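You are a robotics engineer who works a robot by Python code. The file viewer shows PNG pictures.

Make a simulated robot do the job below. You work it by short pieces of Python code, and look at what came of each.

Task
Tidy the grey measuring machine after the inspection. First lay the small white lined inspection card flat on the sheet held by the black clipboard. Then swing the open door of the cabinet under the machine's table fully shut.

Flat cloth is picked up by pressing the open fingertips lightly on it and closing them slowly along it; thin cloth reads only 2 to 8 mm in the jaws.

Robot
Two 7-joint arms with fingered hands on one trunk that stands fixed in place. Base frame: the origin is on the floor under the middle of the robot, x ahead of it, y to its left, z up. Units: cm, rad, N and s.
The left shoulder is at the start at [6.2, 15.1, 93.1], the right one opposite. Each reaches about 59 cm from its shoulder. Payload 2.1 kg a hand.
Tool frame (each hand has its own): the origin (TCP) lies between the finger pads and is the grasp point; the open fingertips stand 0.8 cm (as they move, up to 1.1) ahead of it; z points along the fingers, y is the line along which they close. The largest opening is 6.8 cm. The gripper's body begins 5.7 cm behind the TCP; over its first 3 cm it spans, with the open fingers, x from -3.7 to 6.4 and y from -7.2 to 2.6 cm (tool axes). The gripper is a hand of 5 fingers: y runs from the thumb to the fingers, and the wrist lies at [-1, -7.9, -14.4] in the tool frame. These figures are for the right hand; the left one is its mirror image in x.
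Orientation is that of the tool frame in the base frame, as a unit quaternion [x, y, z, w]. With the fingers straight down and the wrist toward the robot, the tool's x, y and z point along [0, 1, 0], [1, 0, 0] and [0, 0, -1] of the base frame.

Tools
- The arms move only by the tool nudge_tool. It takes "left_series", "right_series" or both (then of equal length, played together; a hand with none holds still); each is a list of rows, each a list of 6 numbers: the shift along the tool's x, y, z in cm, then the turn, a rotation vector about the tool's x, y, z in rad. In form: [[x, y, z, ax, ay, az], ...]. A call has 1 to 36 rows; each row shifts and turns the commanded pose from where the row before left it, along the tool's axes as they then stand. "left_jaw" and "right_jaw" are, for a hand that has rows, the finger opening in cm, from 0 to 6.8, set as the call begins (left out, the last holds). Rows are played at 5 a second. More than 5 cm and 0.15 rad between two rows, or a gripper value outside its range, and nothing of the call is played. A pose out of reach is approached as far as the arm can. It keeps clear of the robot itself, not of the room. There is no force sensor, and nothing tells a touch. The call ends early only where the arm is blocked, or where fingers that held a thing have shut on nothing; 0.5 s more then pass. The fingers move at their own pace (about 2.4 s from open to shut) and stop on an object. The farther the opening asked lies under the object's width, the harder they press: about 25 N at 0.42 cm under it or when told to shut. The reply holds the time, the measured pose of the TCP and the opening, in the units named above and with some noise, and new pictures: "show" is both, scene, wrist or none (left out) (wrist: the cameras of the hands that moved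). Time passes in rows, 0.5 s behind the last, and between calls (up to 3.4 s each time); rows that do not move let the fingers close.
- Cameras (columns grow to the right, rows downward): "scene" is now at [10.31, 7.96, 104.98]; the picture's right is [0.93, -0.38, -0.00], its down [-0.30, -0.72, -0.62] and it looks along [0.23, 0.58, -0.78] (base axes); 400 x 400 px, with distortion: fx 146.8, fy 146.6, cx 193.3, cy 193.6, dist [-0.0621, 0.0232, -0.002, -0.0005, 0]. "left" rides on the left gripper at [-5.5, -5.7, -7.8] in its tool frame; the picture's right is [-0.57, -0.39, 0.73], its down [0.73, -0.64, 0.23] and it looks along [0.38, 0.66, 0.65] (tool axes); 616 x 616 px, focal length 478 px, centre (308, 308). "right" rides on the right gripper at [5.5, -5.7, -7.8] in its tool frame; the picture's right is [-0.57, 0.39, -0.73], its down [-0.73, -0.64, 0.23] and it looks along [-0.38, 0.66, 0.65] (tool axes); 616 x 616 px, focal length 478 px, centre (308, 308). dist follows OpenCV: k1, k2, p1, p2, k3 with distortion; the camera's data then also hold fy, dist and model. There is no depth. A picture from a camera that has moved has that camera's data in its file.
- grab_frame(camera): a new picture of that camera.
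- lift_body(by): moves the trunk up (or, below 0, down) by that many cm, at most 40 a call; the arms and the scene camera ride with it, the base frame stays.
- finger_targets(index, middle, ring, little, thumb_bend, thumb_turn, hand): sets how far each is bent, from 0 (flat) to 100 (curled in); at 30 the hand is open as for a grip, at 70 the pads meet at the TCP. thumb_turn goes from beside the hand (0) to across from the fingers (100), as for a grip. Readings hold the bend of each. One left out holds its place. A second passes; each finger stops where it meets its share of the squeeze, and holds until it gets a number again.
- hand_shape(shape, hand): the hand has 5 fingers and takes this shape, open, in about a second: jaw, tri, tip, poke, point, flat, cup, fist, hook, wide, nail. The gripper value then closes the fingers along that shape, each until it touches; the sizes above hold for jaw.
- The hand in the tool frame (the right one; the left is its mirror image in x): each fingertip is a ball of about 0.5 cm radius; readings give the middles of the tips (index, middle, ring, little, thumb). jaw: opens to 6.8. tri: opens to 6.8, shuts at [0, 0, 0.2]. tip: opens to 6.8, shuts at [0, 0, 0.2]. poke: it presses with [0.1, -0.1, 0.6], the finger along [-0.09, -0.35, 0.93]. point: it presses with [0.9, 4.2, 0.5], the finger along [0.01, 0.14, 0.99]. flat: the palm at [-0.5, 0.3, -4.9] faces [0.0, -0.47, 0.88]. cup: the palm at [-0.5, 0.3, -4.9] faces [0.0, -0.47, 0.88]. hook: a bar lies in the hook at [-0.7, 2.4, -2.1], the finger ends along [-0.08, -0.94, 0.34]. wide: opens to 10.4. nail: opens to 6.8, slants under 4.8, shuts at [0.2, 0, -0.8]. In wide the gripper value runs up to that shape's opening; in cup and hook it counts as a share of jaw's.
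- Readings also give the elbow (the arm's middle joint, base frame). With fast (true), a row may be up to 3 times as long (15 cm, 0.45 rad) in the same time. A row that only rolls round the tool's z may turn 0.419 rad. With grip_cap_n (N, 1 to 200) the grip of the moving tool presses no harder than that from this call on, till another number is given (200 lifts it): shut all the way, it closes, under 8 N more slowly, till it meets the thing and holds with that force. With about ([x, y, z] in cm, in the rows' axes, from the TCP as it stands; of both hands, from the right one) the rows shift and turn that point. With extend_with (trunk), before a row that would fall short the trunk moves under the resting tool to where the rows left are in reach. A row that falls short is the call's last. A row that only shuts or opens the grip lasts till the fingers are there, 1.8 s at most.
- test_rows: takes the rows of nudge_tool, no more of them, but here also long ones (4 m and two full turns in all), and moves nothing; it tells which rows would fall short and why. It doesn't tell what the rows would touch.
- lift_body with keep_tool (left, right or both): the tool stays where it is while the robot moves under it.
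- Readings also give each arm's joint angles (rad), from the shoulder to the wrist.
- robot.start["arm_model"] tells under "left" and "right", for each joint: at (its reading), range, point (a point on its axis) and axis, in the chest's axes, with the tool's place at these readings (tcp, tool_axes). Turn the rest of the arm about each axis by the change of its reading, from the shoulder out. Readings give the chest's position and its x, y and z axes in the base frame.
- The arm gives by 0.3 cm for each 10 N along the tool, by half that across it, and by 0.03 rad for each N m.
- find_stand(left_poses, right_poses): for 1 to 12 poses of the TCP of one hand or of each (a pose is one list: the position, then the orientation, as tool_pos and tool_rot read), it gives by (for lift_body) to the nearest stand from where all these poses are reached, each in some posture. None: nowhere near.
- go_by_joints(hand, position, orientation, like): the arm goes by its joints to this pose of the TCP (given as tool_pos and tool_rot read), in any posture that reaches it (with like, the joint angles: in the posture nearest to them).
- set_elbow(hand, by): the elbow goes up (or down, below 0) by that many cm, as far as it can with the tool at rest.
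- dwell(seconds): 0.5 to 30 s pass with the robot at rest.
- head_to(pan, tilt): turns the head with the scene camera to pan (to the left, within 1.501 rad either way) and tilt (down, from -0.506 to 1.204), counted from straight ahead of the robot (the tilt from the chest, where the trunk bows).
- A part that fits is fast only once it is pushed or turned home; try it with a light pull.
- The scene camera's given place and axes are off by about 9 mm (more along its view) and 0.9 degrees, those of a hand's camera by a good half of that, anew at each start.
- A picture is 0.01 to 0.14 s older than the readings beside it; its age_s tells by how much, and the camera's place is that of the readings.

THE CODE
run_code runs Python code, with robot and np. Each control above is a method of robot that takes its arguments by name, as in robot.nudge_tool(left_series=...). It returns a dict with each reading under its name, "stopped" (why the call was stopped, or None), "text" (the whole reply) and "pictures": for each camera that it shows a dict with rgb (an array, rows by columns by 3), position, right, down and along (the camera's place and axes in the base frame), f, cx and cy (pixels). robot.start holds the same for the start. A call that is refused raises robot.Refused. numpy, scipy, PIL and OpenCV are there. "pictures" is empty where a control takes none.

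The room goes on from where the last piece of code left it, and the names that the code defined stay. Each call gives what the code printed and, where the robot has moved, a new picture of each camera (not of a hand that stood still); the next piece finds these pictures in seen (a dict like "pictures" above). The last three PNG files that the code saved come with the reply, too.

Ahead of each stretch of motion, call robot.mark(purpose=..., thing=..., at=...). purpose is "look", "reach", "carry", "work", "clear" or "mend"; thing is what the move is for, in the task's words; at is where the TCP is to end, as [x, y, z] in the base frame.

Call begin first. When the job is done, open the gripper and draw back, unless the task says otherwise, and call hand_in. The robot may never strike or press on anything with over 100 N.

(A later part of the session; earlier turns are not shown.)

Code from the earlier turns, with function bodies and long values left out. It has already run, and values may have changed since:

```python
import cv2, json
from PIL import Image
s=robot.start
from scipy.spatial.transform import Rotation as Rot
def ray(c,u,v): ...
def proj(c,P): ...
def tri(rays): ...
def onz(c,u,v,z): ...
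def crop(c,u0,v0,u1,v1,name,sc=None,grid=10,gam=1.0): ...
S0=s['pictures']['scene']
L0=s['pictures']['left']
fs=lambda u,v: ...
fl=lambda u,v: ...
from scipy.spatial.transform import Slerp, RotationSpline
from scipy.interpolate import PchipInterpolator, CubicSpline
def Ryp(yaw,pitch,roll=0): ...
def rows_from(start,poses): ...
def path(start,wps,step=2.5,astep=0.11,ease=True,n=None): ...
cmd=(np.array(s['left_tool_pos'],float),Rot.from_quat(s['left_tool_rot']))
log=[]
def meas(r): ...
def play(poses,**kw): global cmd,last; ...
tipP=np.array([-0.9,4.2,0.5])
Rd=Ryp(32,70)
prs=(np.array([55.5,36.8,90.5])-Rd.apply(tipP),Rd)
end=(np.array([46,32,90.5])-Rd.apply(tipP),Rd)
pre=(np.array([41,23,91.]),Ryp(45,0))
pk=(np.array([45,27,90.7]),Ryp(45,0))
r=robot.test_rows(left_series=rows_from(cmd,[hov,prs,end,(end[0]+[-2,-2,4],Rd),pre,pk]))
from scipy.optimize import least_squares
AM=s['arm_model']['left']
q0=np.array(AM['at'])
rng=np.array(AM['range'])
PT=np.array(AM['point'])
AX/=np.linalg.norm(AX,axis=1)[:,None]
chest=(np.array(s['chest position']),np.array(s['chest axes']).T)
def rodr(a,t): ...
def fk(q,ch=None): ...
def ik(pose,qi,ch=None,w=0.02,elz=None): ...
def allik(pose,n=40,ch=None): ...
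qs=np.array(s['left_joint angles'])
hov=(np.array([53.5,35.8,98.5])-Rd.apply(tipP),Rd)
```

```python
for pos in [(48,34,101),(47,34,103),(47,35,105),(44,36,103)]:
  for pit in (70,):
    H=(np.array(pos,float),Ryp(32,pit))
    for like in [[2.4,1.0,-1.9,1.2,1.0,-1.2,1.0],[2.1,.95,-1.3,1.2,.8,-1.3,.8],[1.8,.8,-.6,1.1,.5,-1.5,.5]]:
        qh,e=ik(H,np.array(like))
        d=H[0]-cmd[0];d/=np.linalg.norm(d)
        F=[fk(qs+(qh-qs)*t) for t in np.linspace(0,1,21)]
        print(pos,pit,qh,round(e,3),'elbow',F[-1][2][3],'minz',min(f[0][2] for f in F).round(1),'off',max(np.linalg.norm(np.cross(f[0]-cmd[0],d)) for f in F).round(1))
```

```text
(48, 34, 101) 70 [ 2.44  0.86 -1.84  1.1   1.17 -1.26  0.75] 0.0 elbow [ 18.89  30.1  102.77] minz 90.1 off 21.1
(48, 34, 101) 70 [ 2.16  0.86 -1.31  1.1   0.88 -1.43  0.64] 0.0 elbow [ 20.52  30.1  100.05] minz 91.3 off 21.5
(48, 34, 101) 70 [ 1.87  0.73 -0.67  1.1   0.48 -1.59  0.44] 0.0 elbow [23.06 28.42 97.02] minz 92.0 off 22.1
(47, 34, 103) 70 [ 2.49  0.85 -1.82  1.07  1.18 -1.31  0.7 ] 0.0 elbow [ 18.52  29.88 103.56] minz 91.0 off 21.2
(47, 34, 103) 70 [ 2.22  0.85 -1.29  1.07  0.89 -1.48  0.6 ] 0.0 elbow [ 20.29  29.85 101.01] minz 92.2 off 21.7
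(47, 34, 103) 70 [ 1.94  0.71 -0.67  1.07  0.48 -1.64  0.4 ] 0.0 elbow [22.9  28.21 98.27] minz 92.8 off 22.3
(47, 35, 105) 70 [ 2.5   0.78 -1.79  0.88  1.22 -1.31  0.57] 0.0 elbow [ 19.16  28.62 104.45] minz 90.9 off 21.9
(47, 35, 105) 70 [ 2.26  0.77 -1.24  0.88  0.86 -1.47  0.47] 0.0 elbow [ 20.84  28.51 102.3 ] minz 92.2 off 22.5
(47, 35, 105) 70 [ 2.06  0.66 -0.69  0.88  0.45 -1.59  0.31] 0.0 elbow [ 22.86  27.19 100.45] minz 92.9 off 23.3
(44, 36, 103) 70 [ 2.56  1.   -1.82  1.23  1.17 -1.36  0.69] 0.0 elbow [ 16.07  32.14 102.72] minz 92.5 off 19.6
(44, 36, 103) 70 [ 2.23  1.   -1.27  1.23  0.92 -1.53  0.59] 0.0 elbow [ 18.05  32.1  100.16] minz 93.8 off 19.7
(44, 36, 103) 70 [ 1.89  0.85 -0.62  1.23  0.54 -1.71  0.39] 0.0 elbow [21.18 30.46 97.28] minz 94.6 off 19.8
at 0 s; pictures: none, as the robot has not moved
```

```python
res=[]
for pos in [(38,34,105),(40,36,104),(42,37,103),(42,38,106),(44,38,104),(40,34,102),(44,36,101)]:
  for yaw,pit in ((15,50),(30,50),(15,65),(30,65)):
    H=(np.array(pos,float),Ryp(yaw,pit))
    for like in [[2.1,1.2,-1.3,1.7,.8,-1.5,.8],[1.7,1.1,-.7,1.7,.5,-1.6,.7]]:
        qh,e=ik(H,np.array(like))
        d=H[0]-cmd[0];d/=np.linalg.norm(d)
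        F=[fk(qs+(qh-qs)*t) for t in np.linspace(0,1,21)]
        print(pos,yaw,pit,qh,round(e,3),'elbow',F[-1][2][3],'minz',min(f[0][2] for f in F).round(1),'off',max(np.linalg.norm(np.cross(f[0]-cmd[0],d)) for f in F).round(1))
```

```text
(38, 34, 105) 15 50 [ 2.2   1.45 -1.17  1.86  1.08 -1.25  0.59] 0.0 elbow [10.09 36.47 96.18] minz 100.2 off 15.7
(38, 34, 105) 15 50 [ 1.65  1.37 -0.52  1.86  1.01 -1.36  0.53] 0.0 elbow [11.88 36.21 94.71] minz 101.8 off 12.9
(38, 34, 105) 30 50 [ 2.2   1.34 -1.2   1.93  0.81 -1.51  0.83] 0.0 elbow [12.11 35.83 97.11] minz 98.2 off 17.0
(38, 34, 105) 30 50 [ 1.72  1.23 -0.59  1.93  0.7  -1.64  0.7 ] 0.0 elbow [14.65 35.22 94.91] minz 99.5 off 15.1
(38, 34, 105) 15 65 [ 2.26  1.26 -1.13  1.59  1.18 -1.55  0.44] 0.0 elbow [13.32 35.13 98.42] minz 98.8 off 16.4
(38, 34, 105) 15 65 [ 1.85  1.11 -0.53  1.59  0.97 -1.74  0.34] 0.0 elbow [16.53 34.12 96.38] minz 99.5 off 15.4
(38, 34, 105) 30 65 [ 2.28  1.19 -1.19  1.65  0.97 -1.7   0.69] 0.0 elbow [14.48 34.46 99.18] minz 97.2 off 17.3
(38, 34, 105) 30 65 [ 1.9   1.06 -0.63  1.65  0.75 -1.87  0.54] 0.0 elbow [17.64 33.36 96.92] minz 97.9 off 16.7
(40, 36, 104) 15 50 [ 2.15  1.44 -1.2   1.74  1.07 -1.14  0.53] 0.0 elbow [10.53 36.4  96.02] minz 99.6 off 16.0
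(40, 36, 104) 15 50 [ 1.61  1.36 -0.56  1.74  1.   -1.25  0.46] 0.0 elbow [12.21 36.13 94.41] minz 101.2 off 13.2
(40, 36, 104) 30 50 [ 2.16  1.35 -1.23  1.82  0.78 -1.38  0.8 ] 0.0 elbow [12.3  35.84 96.73] minz 97.7 off 17.3
(40, 36, 104) 30 50 [ 1.67  1.24 -0.61  1.82  0.67 -1.5   0.67] 0.0 elbow [14.56 35.29 94.46] minz 99.1 off 15.2
(40, 36, 104) 15 65 [ 2.21  1.24 -1.14  1.47  1.17 -1.44  0.36] 0.0 elbow [13.89 34.98 98.19] minz 98.0 off 16.6
(40, 36, 104) 15 65 [ 1.82  1.1  -0.54  1.47  0.95 -1.63  0.25] 0.0 elbow [16.86 33.98 96.05] minz 98.9 off 15.7
(40, 36, 104) 30 65 [ 2.24  1.18 -1.21  1.54  0.95 -1.58  0.63] 0.0 elbow [14.86 34.4  98.79] minz 96.5 off 17.5
(40, 36, 104) 30 65 [ 1.86  1.06 -0.64  1.54  0.72 -1.75  0.48] 0.0 elbow [17.78 33.36 96.43] minz 97.3 off 16.8
(42, 37, 103) 15 50 [ 2.1   1.4  -1.22  1.65  1.06 -1.05  0.5 ] 0.0 elbow [11.41 36.19 96.02] minz 98.8 off 16.6
(42, 37, 103) 15 50 [ 1.55  1.3  -0.52  1.65  0.96 -1.19  0.4 ] 0.0 elbow [13.46 35.75 93.84] minz 100.4 off 13.7
(42, 37, 103) 30 50 [ 2.11  1.32 -1.25  1.73  0.75 -1.29  0.8 ] 0.0 elbow [13.03 35.63 96.6 ] minz 96.8 off 17.9
(42, 37, 103) 30 50 [ 1.64  1.21 -0.64  1.73  0.64 -1.41  0.65] 0.0 elbow [15.23 35.01 94.09] minz 98.3 off 15.8
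(42, 37, 103) 15 65 [ 2.17  1.2  -1.16  1.36  1.16 -1.36  0.31] 0.0 elbow [14.78 34.62 98.11] minz 97.1 off 17.1
(42, 37, 103) 15 65 [ 1.81  1.07 -0.56  1.36  0.92 -1.55  0.2 ] 0.0 elbow [17.59 33.57 95.87] minz 98.0 off 16.4
(42, 37, 103) 30 65 [ 2.2   1.15 -1.23  1.44  0.93 -1.49  0.6 ] 0.0 elbow [15.63 34.08 98.64] minz 95.6 off 18.1
(42, 37, 103) 30 65 [ 1.84  1.03 -0.66  1.44  0.69 -1.65  0.45] 0.0 elbow [18.37 33.02 96.15] minz 96.5 off 17.4
(42, 38, 106) 15 50 [ 2.16  1.31 -1.16  1.48  1.1  -1.12  0.36] 0.0 elbow [12.92 35.55 97.24] minz 99.7 off 17.0
(42, 38, 106) 15 50 [ 1.72  1.17 -0.51  1.48  0.93 -1.3   0.25] 0.0 elbow [15.68 34.74 95.02] minz 101.0 off 15.2
(42, 38, 106) 30 50 [ 2.19  1.24 -1.22  1.57  0.79 -1.31  0.67] 0.0 elbow [14.11 34.98 97.83] minz 97.7 off 18.4
(42, 38, 106) 30 50 [ 1.78  1.12 -0.63  1.57  0.63 -1.45  0.51] 0.0 elbow [16.77 34.12 95.41] minz 99.0 off 16.9
(42, 38, 106) 15 65 [ 2.27  1.09 -1.13  1.14  1.13 -1.42  0.18] 0.0 elbow [ 16.14  33.33 100.07] minz 97.5 off 18.2
(42, 38, 106) 15 65 [ 2.    0.96 -0.59  1.14  0.84 -1.59  0.07] 0.0 elbow [18.76 32.21 98.42] minz 98.2 off 18.1
(42, 38, 106) 30 65 [ 2.29  1.06 -1.22  1.24  0.92 -1.51  0.47] 0.0 elbow [ 16.62  32.91 100.44] minz 96.0 off 19.0
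(42, 38, 106) 30 65 [ 2.    0.94 -0.68  1.24  0.64 -1.66  0.32] 0.0 elbow [19.29 31.79 98.45] minz 96.9 off 18.9
(44, 38, 104) 15 50 [ 2.1   1.29 -1.2   1.46  1.07 -1.02  0.4 ] 0.0 elbow [13.46 35.44 96.79] minz 98.5 off 17.5
(44, 38, 104) 15 50 [ 1.65  1.17 -0.54  1.46  0.91 -1.2   0.27] 0.0 elbow [16.   34.63 94.28] minz 99.8 off 15.5
(44, 38, 104) 30 50 [ 2.12  1.23 -1.25  1.55  0.75 -1.23  0.73] 0.0 elbow [14.72 34.83 97.33] minz 96.5 off 19.0
(44, 38, 104) 30 50 [ 1.71  1.11 -0.65  1.55  0.59 -1.36  0.55] 0.0 elbow [17.17 33.96 94.62] minz 97.8 off 17.4
(44, 38, 104) 15 65 [ 2.19  1.08 -1.15  1.13  1.14 -1.33  0.19] 0.0 elbow [16.76 33.25 99.32] minz 96.4 off 18.5
(44, 38, 104) 15 65 [ 1.92  0.96 -0.59  1.13  0.84 -1.5   0.08] 0.0 elbow [19.26 32.11 97.42] minz 97.2 off 18.3
(44, 38, 104) 30 65 [ 2.22  1.05 -1.24  1.22  0.91 -1.43  0.51] 0.0 elbow [17.29 32.78 99.72] minz 94.9 off 19.3
(44, 38, 104) 30 65 [ 1.92  0.93 -0.69  1.22  0.63 -1.57  0.35] 0.0 elbow [19.81 31.65 97.46] minz 95.7 off 19.1
(40, 34, 102) 15 50 [ 2.12  1.48 -1.24  1.89  1.   -1.12  0.67] 0.0 elbow [ 9.9  36.59 95.48] minz 98.6 off 16.3
(40, 34, 102) 15 50 [ 1.38  1.37 -0.4   1.89  0.94 -1.25  0.58] 0.0 elbow [11.76 36.29 93.41] minz 100.4 off 12.2
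(40, 34, 102) 30 50 [ 2.11  1.37 -1.26  1.95  0.74 -1.41  0.93] 0.0 elbow [12.12 35.97 96.25] minz 96.6 off 17.5
(40, 34, 102) 30 50 [ 1.59  1.27 -0.63  1.95  0.65 -1.52  0.79] 0.0 elbow [14.16 35.48 93.86] minz 98.0 off 15.2
(40, 34, 102) 15 65 [ 2.17  1.3  -1.18  1.64  1.16 -1.42  0.5 ] 0.0 elbow [13.15 35.46 97.3 ] minz 97.4 off 16.4
(40, 34, 102) 15 65 [ 1.7   1.16 -0.53  1.64  0.97 -1.61  0.39] 0.0 elbow [16.08 34.56 94.79] minz 98.3 off 15.0
(40, 34, 102) 30 65 [ 2.19  1.22 -1.23  1.69  0.94 -1.6   0.76] 0.0 elbow [14.52 34.77 97.99] minz 95.8 off 17.4
(40, 34, 102) 30 65 [ 1.77  1.09 -0.64  1.69  0.74 -1.76  0.61] 0.0 elbow [17.4  33.77 95.29] minz 96.7 off 16.4
(44, 36, 101) 15 50 [ 2.04  1.37 -1.27  1.65  0.98 -0.98  0.6 ] 0.0 elbow [12.24 36.   95.77] minz 97.3 off 17.5
(44, 36, 101) 15 50 [ 1.44  1.23 -0.48  1.65  0.87 -1.15  0.45] 0.0 elbow [14.62 35.3  92.71] minz 98.7 off 14.4
(44, 36, 101) 30 50 [ 2.05  1.28 -1.29  1.72  0.68 -1.25  0.89] 0.0 elbow [14.05 35.3  96.29] minz 95.3 off 18.9
(44, 36, 101) 30 50 [ 1.58  1.17 -0.67  1.72  0.57 -1.36  0.72] 0.0 elbow [16.12 34.6  93.36] minz 96.6 off 16.9
(44, 36, 101) 15 65 [ 2.1   1.19 -1.19  1.38  1.13 -1.28  0.38] 0.0 elbow [15.46 34.44 97.56] minz 95.9 off 17.7
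(44, 36, 101) 15 65 [ 1.73  1.05 -0.58  1.38  0.9  -1.47  0.26] 0.0 elbow [18.11 33.35 94.93] minz 96.6 off 16.9
(44, 36, 101) 30 65 [ 2.13  1.13 -1.26  1.45  0.9  -1.43  0.68] 0.0 elbow [16.47 33.77 98.11] minz 94.2 off 18.7
(44, 36, 101) 30 65 [ 1.77  1.01 -0.68  1.45  0.66 -1.59  0.52] 0.0 elbow [19.04 32.67 95.26] minz 95.1 off 18.1
at 0 s; pictures: none, as the robot has not moved
```

```python
H=(np.array([42,35,103.]),Ryp(15,57))
qh,e=ik(H,np.array([1.6,1.15,-.45,1.55,.85,-1.4,.3]))
F=[fk(qs+(qh-qs)*t) for t in np.linspace(0,1,21)]
print(qh,e,min(f[0][2] for f in F))
assert min(f[0][2] for f in F)>98.5
robot.mark(purpose='reach',thing='inspection card',at=[51.5,35.4,90.2])
r=robot.go_by_joints(hand='left',position=H[0].tolist(),orientation=H[1].as_quat().tolist(),like=qh.tolist())
print(r['text']);cmd=H
if not r['stopped']:
    r=robot.hand_shape(shape='point',hand='left');print(r['text']);last=r
```

```text
[ 1.61  1.13 -0.44  1.61  0.88 -1.46  0.35] 3.2552829958105557e-06 98.97051705131979
time: 2.5
left_tool_pos: [41.96, 35.16, 103.03]
left_tool_rot: [0.583, 0.762, 0.225, 0.171]
left_gripper_width: 6.78
left_shape: jaw
left_bend: [30.0, 30.0, 30.0, 30.0, 30.0, 97.0]
left_fingertips: [[-0.41, 3.8, 0.22], [0.68, 3.85, 0.27], [1.82, 3.91, -0.04], [2.79, 3.69, -1.29], [0.02, -3.88, 0.06]]
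left_joint angles: [0.281, 2.253, 0.075, 1.63, 1.621, -0.583, 0.688]
left_elbow: [7.15, 32.01, 107.37]
right_tool_pos: [36.64, 2.08, 109.74]
right_tool_rot: [0.707, 0.708, -0.002, 0.0]
right_gripper_width: 6.77
right_shape: jaw
right_bend: [30.0, 30.0, 30.0, 30.0, 30.0, 97.0]
right_fingertips: [[0.39, 3.81, 0.18], [-0.68, 3.88, 0.31], [-1.81, 3.96, -0.01], [-2.83, 3.72, -1.21], [-0.01, -3.89, 0.07]]
right_joint angles: [2.635, -0.105, -1.318, 0.623, -1.62, 1.887, -2.393]
right_elbow: [19.41, -10.44, 109.92]
trunk travel left (down, up): [-17.3, 73.1]
chest position: [4.46, 0.18, 93.5]
chest axes: [[0.9816, -0.0004, -0.1911], [0.0, 1.0, -0.0021], [0.1911, 0.0021, 0.9816]]
head pan, tilt: [1.185, 0.895]
time: 4.1
left_tool_pos: [41.96, 35.15, 103.04]
left_tool_rot: [0.583, 0.762, 0.224, 0.172]
left_gripper_width: 0.0
left_shape: point
left_bend: [24.0, 97.0, 97.0, 95.0, 88.0, 49.0]
left_fingertips: [[-0.9, 4.45, -0.09], [0.75, -0.53, -3.45], [1.74, -0.6, -3.89], [2.55, -0.73, -4.02], [-1.11, 2.64, -1.68]]
left_joint angles: [0.281, 2.255, 0.075, 1.63, 1.621, -0.585, 0.688]
left_elbow: [7.15, 32.01, 107.37]
right_tool_pos: [36.64, 2.08, 109.74]
right_tool_rot: [0.707, 0.708, -0.002, 0.0]
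right_gripper_width: 6.77
right_shape: jaw
right_bend: [30.0, 30.0, 30.0, 30.0, 30.0, 97.0]
right_fingertips: [[0.39, 3.81, 0.18], [-0.68, 3.88, 0.31], [-1.81, 3.96, -0.01], [-2.83, 3.72, -1.21], [-0.01, -3.89, 0.07]]
right_joint angles: [2.635, -0.105, -1.318, 0.623, -1.62, 1.887, -2.393]
right_elbow: [19.41, -10.44, 109.92]
trunk travel left (down, up): [-17.3, 73.1]
chest position: [4.46, 0.18, 93.5]
chest axes: [[0.9816, -0.0004, -0.1912], [0.0, 1.0, -0.0021], [0.1912, 0.0021, 0.9816]]
head pan, tilt: [1.185, 0.895]
at 4 s; pictures: scene, left
```

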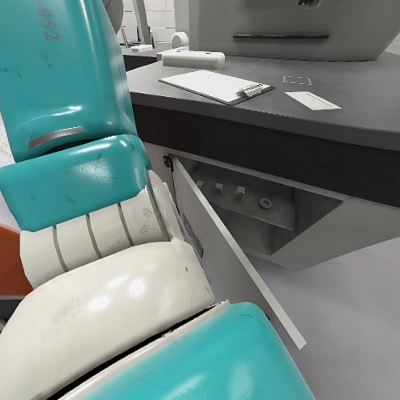

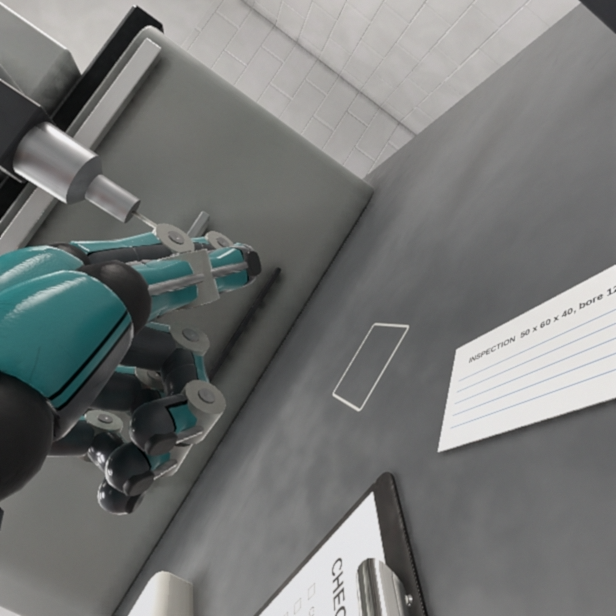

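```python
L1=seen['left'];S1=seen['scene'];T1=meas(last);T0=meas(s)
robot.mark(purpose='look',thing='measuring machine probe and card',at=[42,35,103])
r=robot.head_to(pan=0.7,tilt=0.55)
S2=r['pictures']['scene'];print({a:b for a,b in S2.items() if a!='rgb'})
crop(S2,0,0,400,400,'a.png',sc=3,grid=20)
crop(L1,0,0,616,616,'b.png',sc=2,grid=40)
```

```text
{'position': array([ 14.92,   6.72, 108.14]), 'right': array([ 0.65, -0.76, -0.  ]), 'down': array([-0.4 , -0.34, -0.85]), 'along': array([ 0.65,  0.55, -0.53]), 'f': 146.8, 'cx': 193.3, 'cy': 193.6, 'fy': 146.6, 'dist': array([-0.06,  0.02, -0.  , -0.  ,  0.  ]), 'model': 'radial', 'age_s': 0.109}
at 5 s; pictures: scene, a.png, b.png
```

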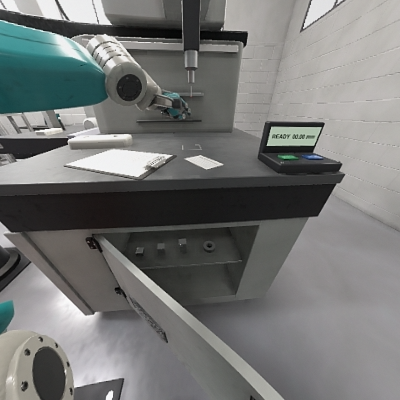

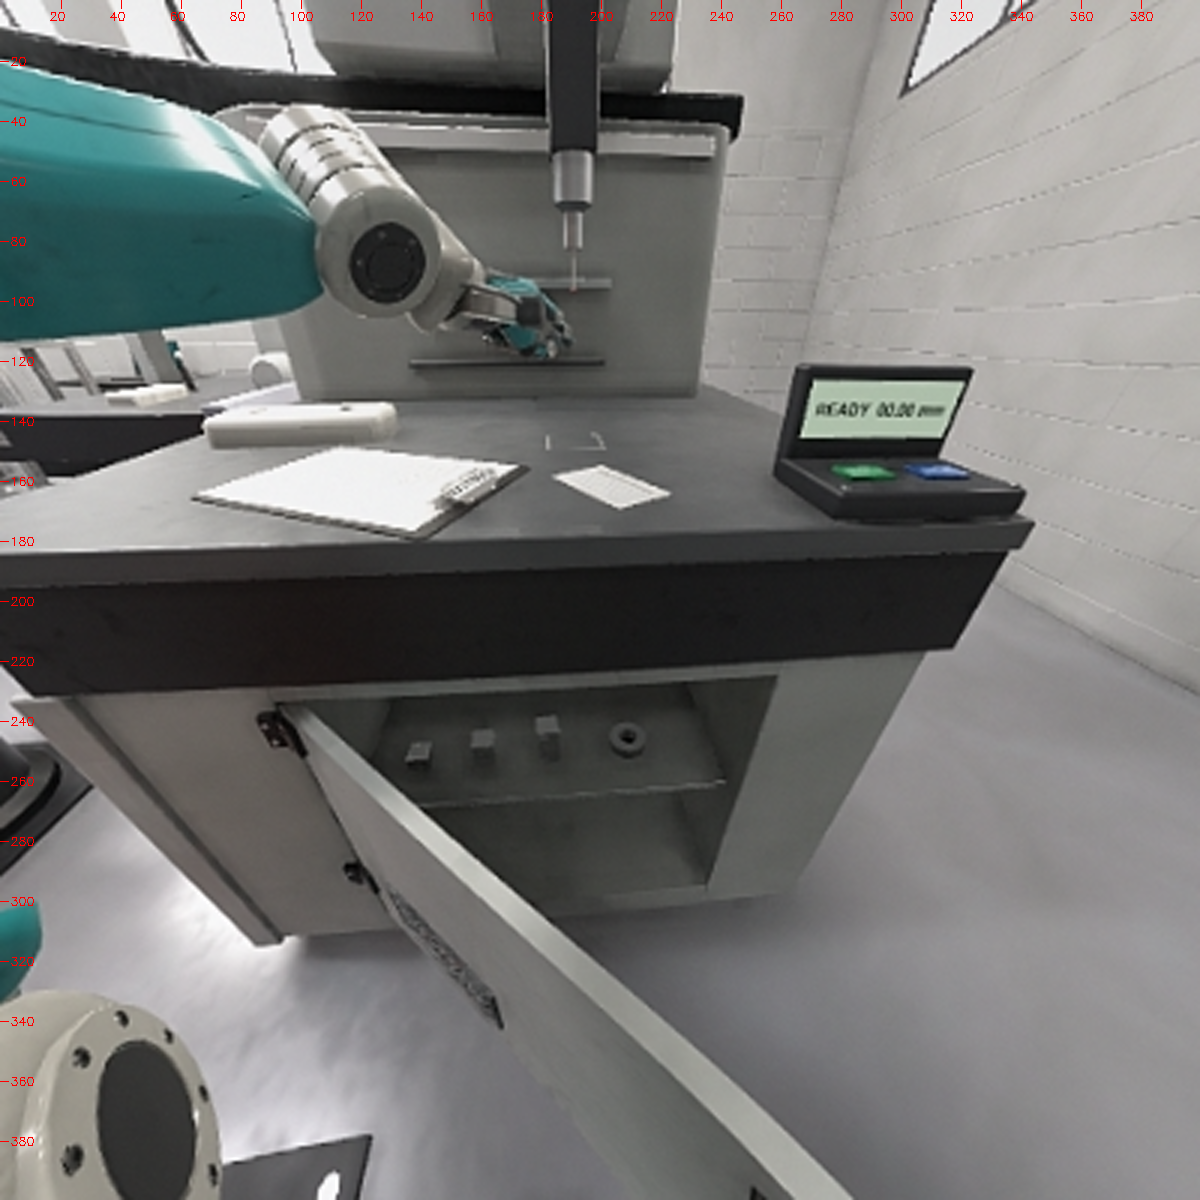

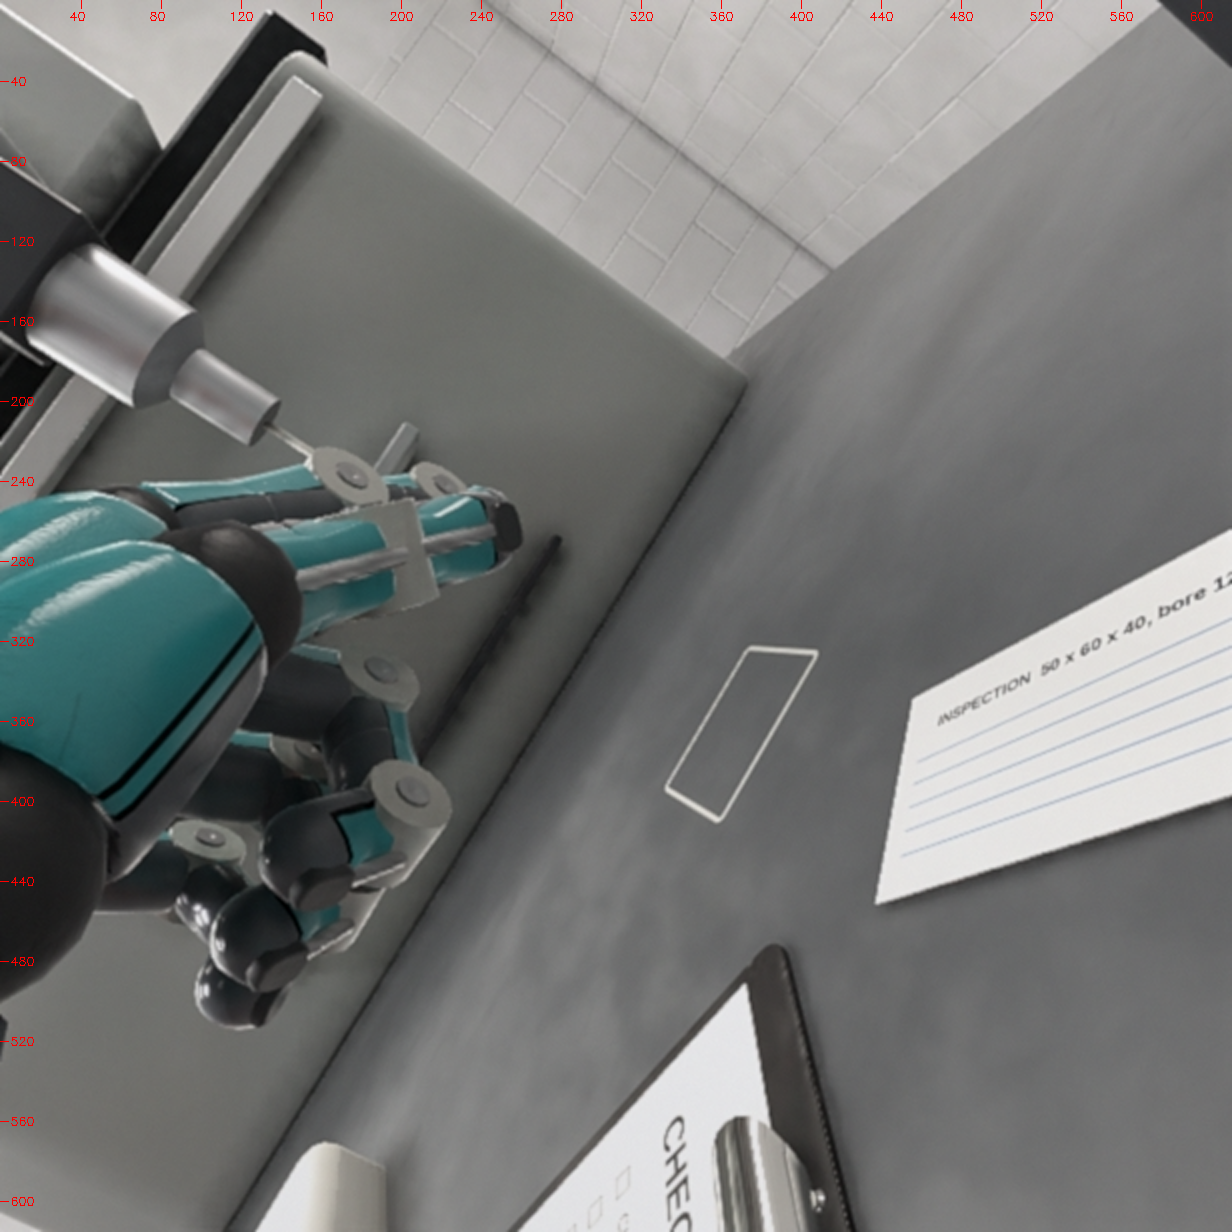

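```python
from scipy.ndimage import map_coordinates, gaussian_filter
def edgepts(c,a,b,n=12,w=3,t0=.12,t1=.88,sign=0):
    g=(c['rgb'].astype(float).mean(2)/255.)
    g=gaussian_filter(g,0.6)
    a=np.array(a,float);b=np.array(b,float);d=(b-a)/np.linalg.norm(b-a);nr=np.array([-d[1],d[0]]);out=[]
    ss=np.arange(-w,w+.01,.1)
    for t in np.linspace(t0,t1,n):
        p=a+(b-a)*t
        pr=sum(map_coordinates(g,((p+d*k)[None]+ss[:,None]*nr)[:,::-1].T,order=3,prefilter=False,mode='nearest') for k in(-1,0,1))
        gr=np.gradient(pr);gr=np.abs(gr) if sign==0 else gr*sign
        m=np.clip(gr-gr.max()*.6,0,None);out.append(p+nr*(m@ss/m.sum()))
    return np.array(out)
def adj(c,e):
    c=dict(c);B=np.stack([c['right'],c['down'],c['along']],1)
    B2=B@Rot.from_rotvec(e[3:6]).as_matrix()
    c['position']=np.array(c['position'])+B@e[:3];c['right'],c['down'],c['along']=B2.T
    return c
def rect(cx,cy,ang,L,W,z):
    u=np.array([np.cos(ang),np.sin(ang),0]);v=np.array([-u[1],u[0],0]);C=np.array([cx,cy,z])
    return np.array([C-u*L/2+v*W/2,C-u*L/2-v*W/2,C+u*L/2-v*W/2,C+u*L/2+v*W/2]) # near-left, near-right, far-right, far-left
crop(S2,50,125,240,190,'a.png',sc=6)
crop(S0,150,60,350,120,'b.png',sc=6)
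crop(L1,240,300,500,616,'c.png',sc=4,grid=20)
CT=dict(position=np.array([-5.5,-5.7,-7.8]),f=477.8,cx=308.,cy=308.)
for k in ('right','down','along'):CT[k]=T1[1].inv().apply(L1[k])
CT['position']=T1[1].inv().apply(L1['position']-T1[0]);print(CT)
print(proj(CT,np.array(last['left_fingertips'])),proj(CT,np.array(s['left_fingertips'])))
o,d=ray(CT,205,396);print('DIP',o+d*(0.2-o[0])/d[0])
o,d=ray(CT,188,336);print('PIP',o+d*(0.1-o[0])/d[0])
print('probe',tri([ray(S2,191,82),ray(L1,134,212)]))
```

```text
{'position': array([-5.58, -5.72, -7.87]), 'f': 477.8, 'cx': 308.0, 'cy': 308.0, 'right': array([-0.56, -0.39,  0.73]), 'down': array([ 0.73, -0.64,  0.23]), 'along': array([0.38, 0.66, 0.65])}
[[275.41 261.3 ]
 [177.97 435.47]
 [132.05 471.59]
 [107.8  504.  ]
 [254.4  279.19]] [[282.47 291.11]
 [262.91 318.35]
 [233.85 342.59]
 [186.42 363.39]
 [415.67 574.52]]
DIP [ 0.2  -0.01 -3.04]
PIP [ 0.1   1.56 -3.07]
probe (array([ 72.3 ,  57.41, 116.48]), [0.79, 0.79])
at 5 s; pictures: a.png, b.png, c.png
```

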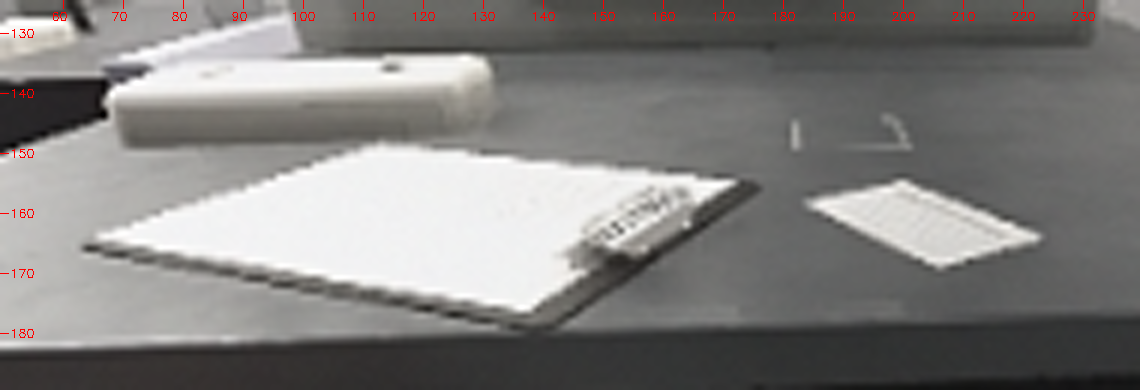

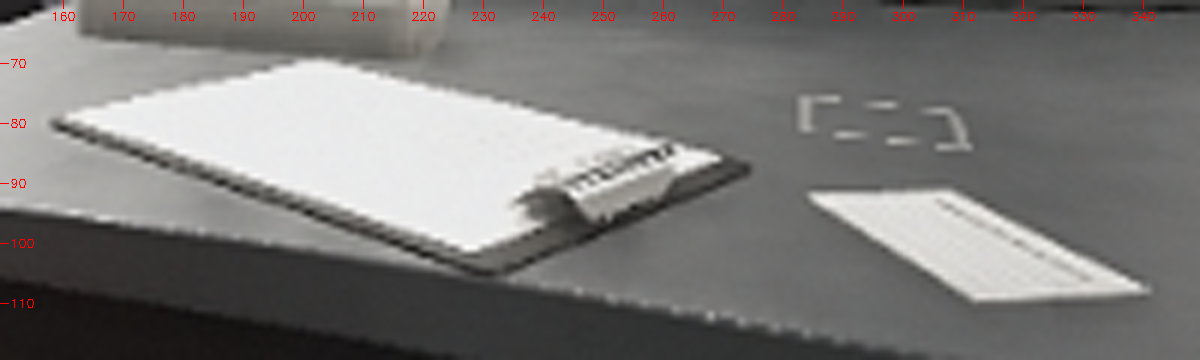

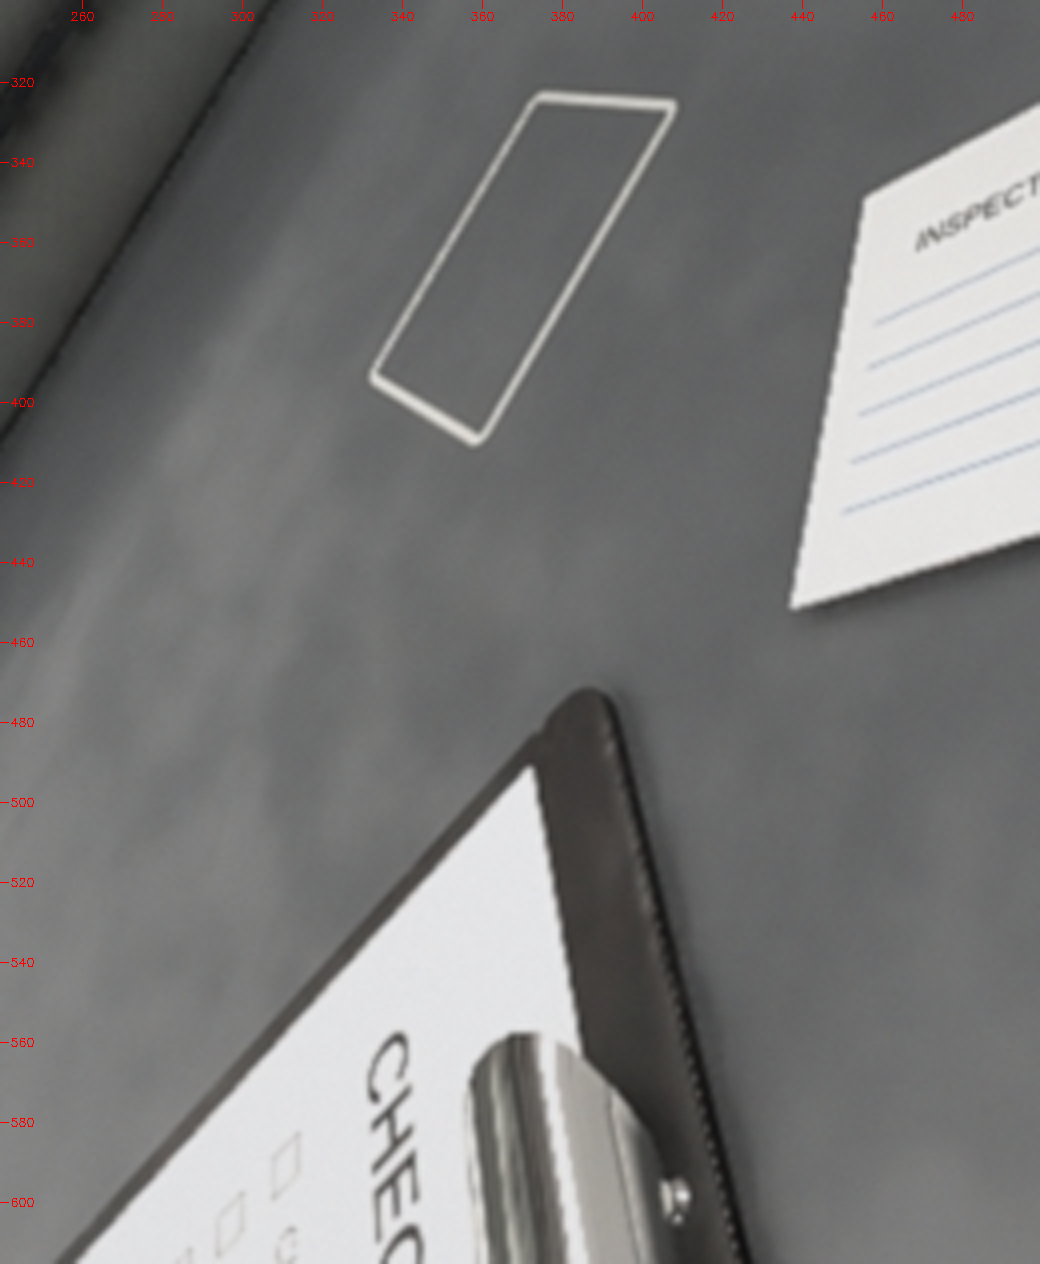

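```python
# edges: index i joins corner i and i+1 of rect(): 0 near short,1 right long,2 far short,3 left long
OBS=[]
def add(cam,kind,obj,i,a,b,**k): OBS.append((cam,kind,obj,i,edgepts(cam,a,b,**k)))
add(L0,'L','card',0,(343.3,263),(321.3,206));add(L0,'L','card',1,(321.3,206),(255,272));add(L0,'L','card',2,(254.5,309),(260.5,336));add(L0,'L','card',3,(260.5,336),(343.3,263))
add(L1,'L','card',1,(455.5,349),(615,264));add(L1,'L','card',2,(455.5,349),(437,452));add(L1,'L','card',3,(437,452),(615,398))
for cam,cs in ((S0,[(312,109.7),(341.5,108.3),(308,91),(284,91.7)]),(S2,[(206,169.3),(223.3,164),(199.7,154.3),(183.5,158.3)])):
    for i in range(4):add(cam,'S','card',i,cs[i],cs[(i+1)%4],w=2,n=8,t0=.25,t1=.75)
add(L0,'L','sheet',0,(231.7,373),(254,393),n=5,t0=.3);add(L0,'L','sheet',0,(312,451),(354.5,493.5),n=6);add(L0,'L','sheet',1,(231.7,373),(201,448),w=2);add(L0,'L','sheet',3,(354.5,493.5),(345,516),n=4,t0=.3,t1=.7);add(L0,'L','sheet',3,(315,584),(299,615),n=5)
add(L1,'L','sheet',0,(372.5,490.5),(384.5,562));add(L1,'L','sheet',1,(372.5,490.5),(259,615))
for cam,cs in ((S0,[(228,101.7),(270,85.7),(202,69),(159.5,79)]),(S2,[(137,176.7),(172.3,154.7),(112.5,148),(65,164.3)])):
    for i in range(4):add(cam,'S','sheet',i,cs[i],cs[(i+1)%4],w=1.5,n=8 if i else 3,t0=.2 if i else .1,t1=.8 if i else .25)
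PTS={'m1':[(L1,'L',373.5,323.3),(S0,'S',308.5,78),(S2,'S',198.5,144)],'m2':[(L1,'L',408,325.7),(S0,'S',310.7,84),(S2,'S',201,149)],'m3':[(L1,'L',359,409.7),(S0,'S',283.3,81.3),(S2,'S',182,149.5)],'m4':[(L1,'L',332.5,393.5),(S0,'S',283.3,75.3),(S2,'S',182,144.3)]}
def model(x):
    return {'card':rect(x[12],x[13],x[14],x[15],x[16],x[17]),'sheet':rect(x[18],x[19],x[20],x[21],x[22],x[17]+x[23])}
def rays(c,uv): return np.array([ray(c,*p)[1] for p in uv])
def resid(x,verb=False):
    M=model(x);out=[]
    E={'L':x[:6],'S':x[6:12]}
    cams={}
    for k,(cam,kind) in enumerate(CAMS):
        e=x[24+6*k:30+6*k];cams[id(cam)]=adj(adj(cam,E[kind]),e);out.append(e/np.r_[[.04]*3,[.0015]*3])
    for cam,kind,obj,i,uv in OBS:
        c=cams[id(cam)];A,B=M[obj][i],M[obj][(i+1)%4]
        n=np.cross(A-c['position'],B-c['position']);n/=np.linalg.norm(n)
        e=rays(c,uv)@n*c['f'];out.append(e/(.9 if kind=='L' else .6))
        if verb:print(kind,obj,i,e.mean().round(2),e.std().round(2))
    for nme,ob in PTS.items():
        cam,kind,u,v=ob[0];P=onz(cams[id(cam)],u,v,x[17]-.03)
        for cam,kind,u,v in ob[1:]:
            e=proj(cams[id(cam)],P)[0]-[u,v];out.append(e/.7)
            if verb:print(nme,P,e)
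    out.append(x[:6]/np.r_[[.35]*3,[.006]*3]);out.append(x[6:12]/np.r_[.6,.6,.9,[.01]*3]);out.append([(x[23]-.35)/.2])
    return np.concatenate(out)
CAMS=[(L0,'L'),(L1,'L'),(S0,'S'),(S2,'S')]
x0=np.r_[np.zeros(12),55.9,37.2,1.32,12.7,7.6,90.7,38.1,60.3,1.93,29.7,21,.35,np.zeros(6*len(CAMS))]
sol=least_squares(resid,x0,loss='soft_l1');X=sol.x;resid(X,True)
sd=np.sqrt(np.diag(np.linalg.inv(sol.jac.T@sol.jac)))
np.set_printoptions(precision=3)
print(X[:24]);print(sd[:24]);print(model(X))
```

```text
L card 0 -0.01 0.03
L card 1 0.02 0.05
L card 2 -0.08 0.04
L card 3 0.07 0.07
L card 1 -0.03 0.04
L card 2 0.05 0.05
L card 3 -0.03 0.07
S card 0 -0.03 0.04
S card 1 0.01 0.02
S card 2 0.05 0.05
S card 3 -0.07 0.02
S card 0 0.05 0.03
S card 1 0.09 0.06
S card 2 -0.01 0.05
S card 3 0.02 0.03
L sheet 0 0.14 0.06
L sheet 0 -0.04 0.08
L sheet 1 0.11 0.08
L sheet 3 -0.12 0.02
L sheet 3 0.05 0.03
L sheet 0 -0.01 0.08
L sheet 1 -0.1 0.1
S sheet 0 -0.07 0.05
S sheet 1 0.0 0.04
S sheet 2 -0.04 0.08
S sheet 3 0.06 0.06
S sheet 0 -0.08 0.06
S sheet 1 0.07 0.12
S sheet 2 0.03 0.06
S sheet 3 0.05 0.06
m1 [73.52 53.92 90.27] [-0.1  -0.41]
m1 [73.52 53.92 90.27] [0.18 0.3 ]
m2 [67.67 48.01 90.27] [-0.29 -0.4 ]
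m2 [67.67 48.01 90.27] [-0.21 -0.4 ]
m3 [61.67 53.85 90.27] [ 0.17 -0.48]
m3 [61.67 53.85 90.27] [-0.02 -0.5 ]
m4 [67.37 59.6  90.27] [0.6  0.18]
m4 [67.37 59.6  90.27] [-0.26  0.43]
[ 0.794 -0.057 -0.414 -0.003  0.002 -0.003 -0.394  0.411  1.204  0.008 -0.004 -0.007 54.765 37.144  1.332 12.798  7.745 90.296 36.978 59.981  1.944 29.904
 21.05   0.289]
[0.294 0.292 0.259 0.003 0.004 0.004 0.315 0.345 0.291 0.003 0.004 0.003 0.361 0.391 0.007 0.126 0.116 0.405 0.221 0.536 0.005 0.5   0.223 0.109]
{'card': array([[49.491, 31.841, 90.296],
       [57.016, 30.012, 90.296],
       [60.039, 42.448, 90.296],
       [52.513, 44.277, 90.296]]), 'sheet': array([[32.634, 42.22 , 90.585],
       [52.233, 49.9  , 90.585],
       [41.323, 77.743, 90.585],
       [21.723, 70.063, 90.585]])}
at 5 s; pictures: none, as the robot has not moved
```

```python
def overlay_tips(cam,T,tips,e,name,box=(0,0,616,616),sc=2,extra=None):
    c=adj(cam,e);u0,v0,u1,v1=box
    im=cv2.resize((255*(cam['rgb'][v0:v1,u0:u1]/255.)**.75).astype(np.uint8),None,fx=sc,fy=sc,interpolation=cv2.INTER_CUBIC).copy()
    P=T[0]+T[1].apply(tips)
    px=lambda uv:(int((uv[0]-u0+.5)*sc),int((uv[1]-v0+.5)*sc))
    for p,uv in zip(P,proj(c,P)):
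        cv2.circle(im,px(uv),int(.5*c['f']/((p-c['position'])@c['along'])*sc),(255,0,0),1)
    for poly in (extra or []):
        for a,b in zip(poly[:-1],poly[1:]):
            Q=np.linspace(a,b,40);Q=Q[(Q-c['position'])@c['along']>1]
            if len(Q)>1:
                uv=proj(c,Q)
                for p,q in zip(uv[:-1],uv[1:]):cv2.line(im,px(p),px(q),(0,255,0),1)
    Image.fromarray(im).save(name)
overlay_tips(L0,T0,s['left_fingertips'],X[:6],'a.png',(100,230,420,616),3)
overlay_tips(L1,T1,last['left_fingertips'],X[:6],'b.png',(40,200,320,540),3)
```

```text
at 5 s; pictures: a.png, b.png
```

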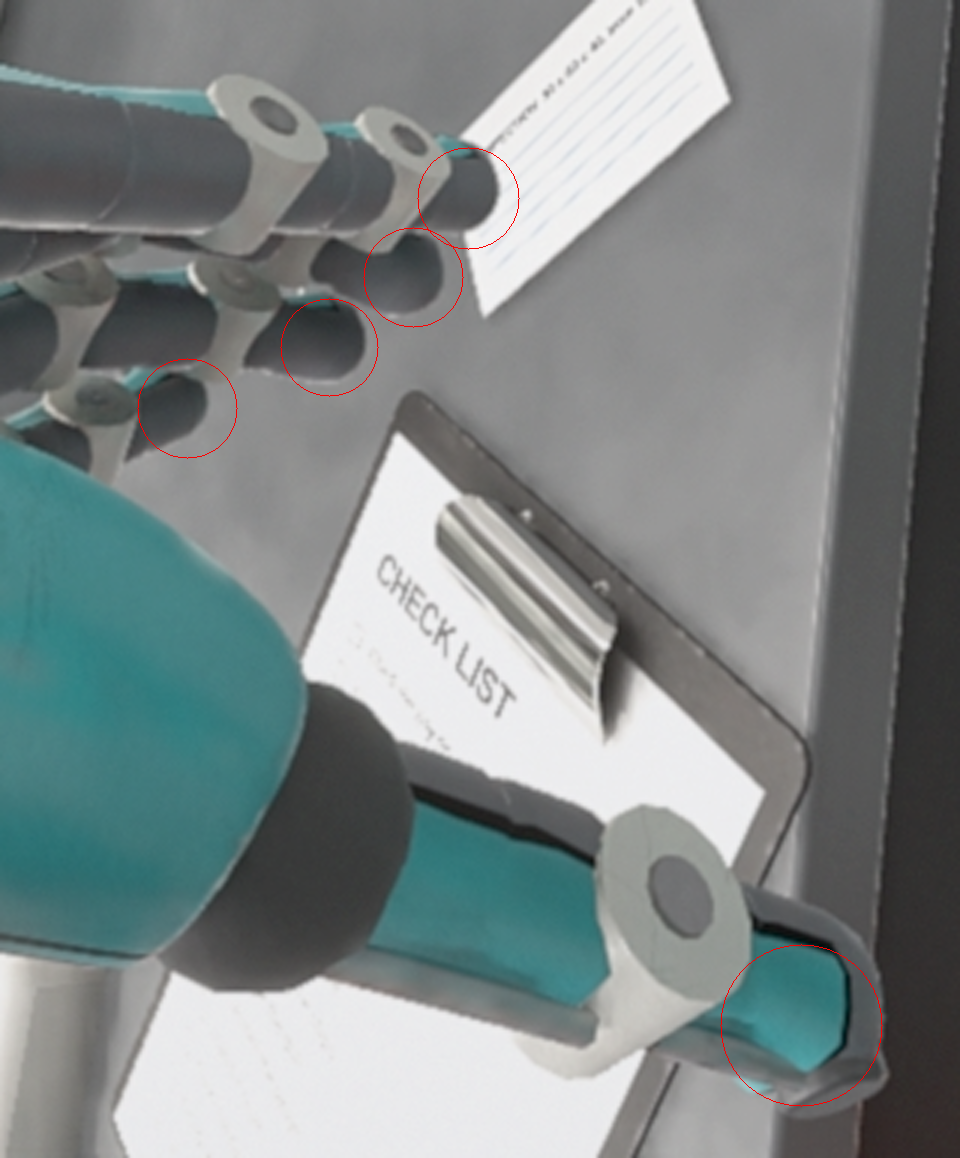

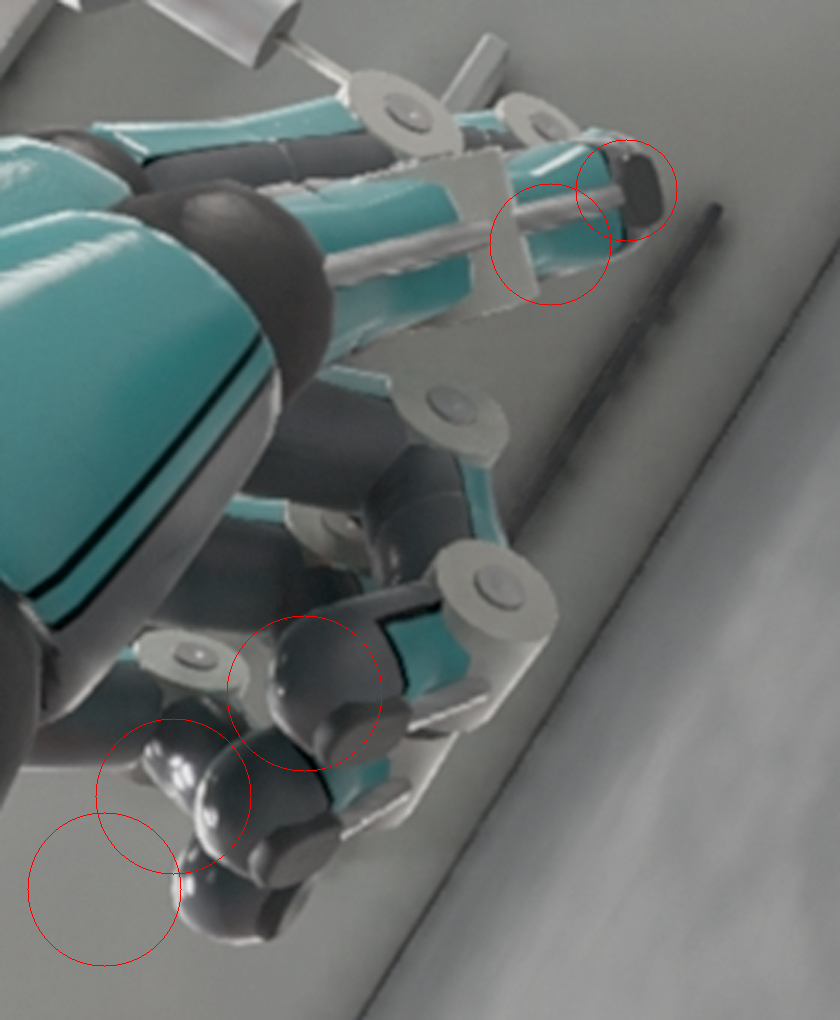

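```python
def cal(c,kind=None):
    kind=kind or ('S' if c.get('dist') is not None else 'L')
    c2=adj(c,X[:6] if kind=='L' else X[6:12])
    for k,(cam,_) in enumerate(CAMS):
        if cam is c:c2=adj(c2,X[24+6*k:30+6*k])
    return c2
l0,l1,s0,s2=[cal(c) for c in (L0,L1,S0,S2)]
nT=np.array([1,1,0])/2**.5;tT=np.array([-1,1,0])/2**.5
def ortho(c,z,x0,x1,y0,y1,sc=20,gam=1):
    xs=np.arange(x0,x1,1/sc);ys=np.arange(y1,y0,-1/sc)
    G=np.stack(np.meshgrid(xs,ys),-1).reshape(-1,2);P=np.c_[G,np.full(len(G),z)]
    Pc=P-c['position'];Xc=np.stack([Pc@c['right'],Pc@c['down'],Pc@c['along']],1);xy=Xc[:,:2]/np.maximum(Xc[:,2:],1e-3)
    if c.get('dist') is not None:
        k1,k2,p1,p2,_=c['dist'];x,y=xy.T;r2=x*x+y*y;f=1+k1*r2+k2*r2*r2
        xy=np.c_[x*f+2*p1*x*y+p2*(r2+2*x*x),y*f+p1*(r2+2*y*y)+2*p2*x*y]
    uv=(xy*[c['f'],c.get('fy',c['f'])]+[c['cx'],c['cy']]).reshape(len(ys),len(xs),2).astype(np.float32)
    im=cv2.remap(c['rgb'],uv[...,0],uv[...,1],cv2.INTER_CUBIC);im=(255*(im/255.)**gam).astype(np.uint8).copy()
    for x in range(int(np.ceil(x0/5))*5,int(x1),5):
        for y in range(int(np.ceil(y0/5))*5,int(y1),5):
            p=(int((x-x0)*sc),int((y1-y)*sc));cv2.circle(im,p,2,(255,0,0),-1);cv2.putText(im,f'{x},{y}',p,0,.35,(255,0,0),1)
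    return im
Image.fromarray(ortho(l0,90.28,25,70,10,55,24)).save('a.png')
for t in (-30,-22,-15,-10,-5,0):
    ns=np.arange(50,53.5,.15);P=ns[:,None]*nT+t*tT+[0,0,90.28];uv=proj(l0,P)
    print(t,map_coordinates(L0['rgb'].mean(2),uv[:,::-1].T,order=1).round().astype(int))
print(ns)
for c,C,a,b in ((s0,S0,(125,90),(200,101.5)),(s2,S2,(10,182),(120,180.5)),(s2,S2,(160,179.5),(260,176))):
    for p in edgepts(C,a,b,n=4,w=2):
        P=onz(c,*p,90.2);print(P@nT,P@tT)
```

```text
-30 [ 82  73  73  73  72  72  73  72  73  72  72  72  72  74  85  96 103 112 113 111 110 110 109 110]
-22 [ 69  70  70  69  69  69  69  69  69  70  68  68  68  76  92 103 112 117 115 114 113 113 113 113]
-15 [ 63  64  65  64  64  63  64  65  65  64  64  64  67  78  92 103 114 114 112 112 111 112 111 111]
-10 [ 60  60  61  60  60  60  60  60  59  59  60  60  69  88  98 106 112 109 107 107 107 106 107 108]
-5 [ 57  56  56  57  57  56  56  57  57  57  57  61  74  99 110 125 122 119 117 117 118 118 119 119]
0 [ 57  57  58  57  58  58  58  58  57  57  57  64  83 107 132 150 141 140 139 138 136 135 133 132]
[50.   50.15 50.3  50.45 50.6  50.75 50.9  51.05 51.2  51.35 51.5  51.65 51.8  51.95 52.1  52.25 52.4  52.55 52.7  52.85 53.   53.15 53.3  53.45]
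51.58144971948938 34.393424610138716
51.480983877968185 27.712865910296166
51.45036358208222 21.65216592103204
51.6745178772118 16.176664104018247
51.739236341688546 35.7551609633906
51.705575407885995 28.9126750393386
51.64641008046118 21.726202510990923
51.70962944865253 14.499637094262722
51.55415956487094 -2.5780672712094006
51.54854674947408 -9.309234515541865
51.74038270918375 -16.259407919001244
51.78345511033278 -23.467179911420157
at 5 s; pictures: a.png
```

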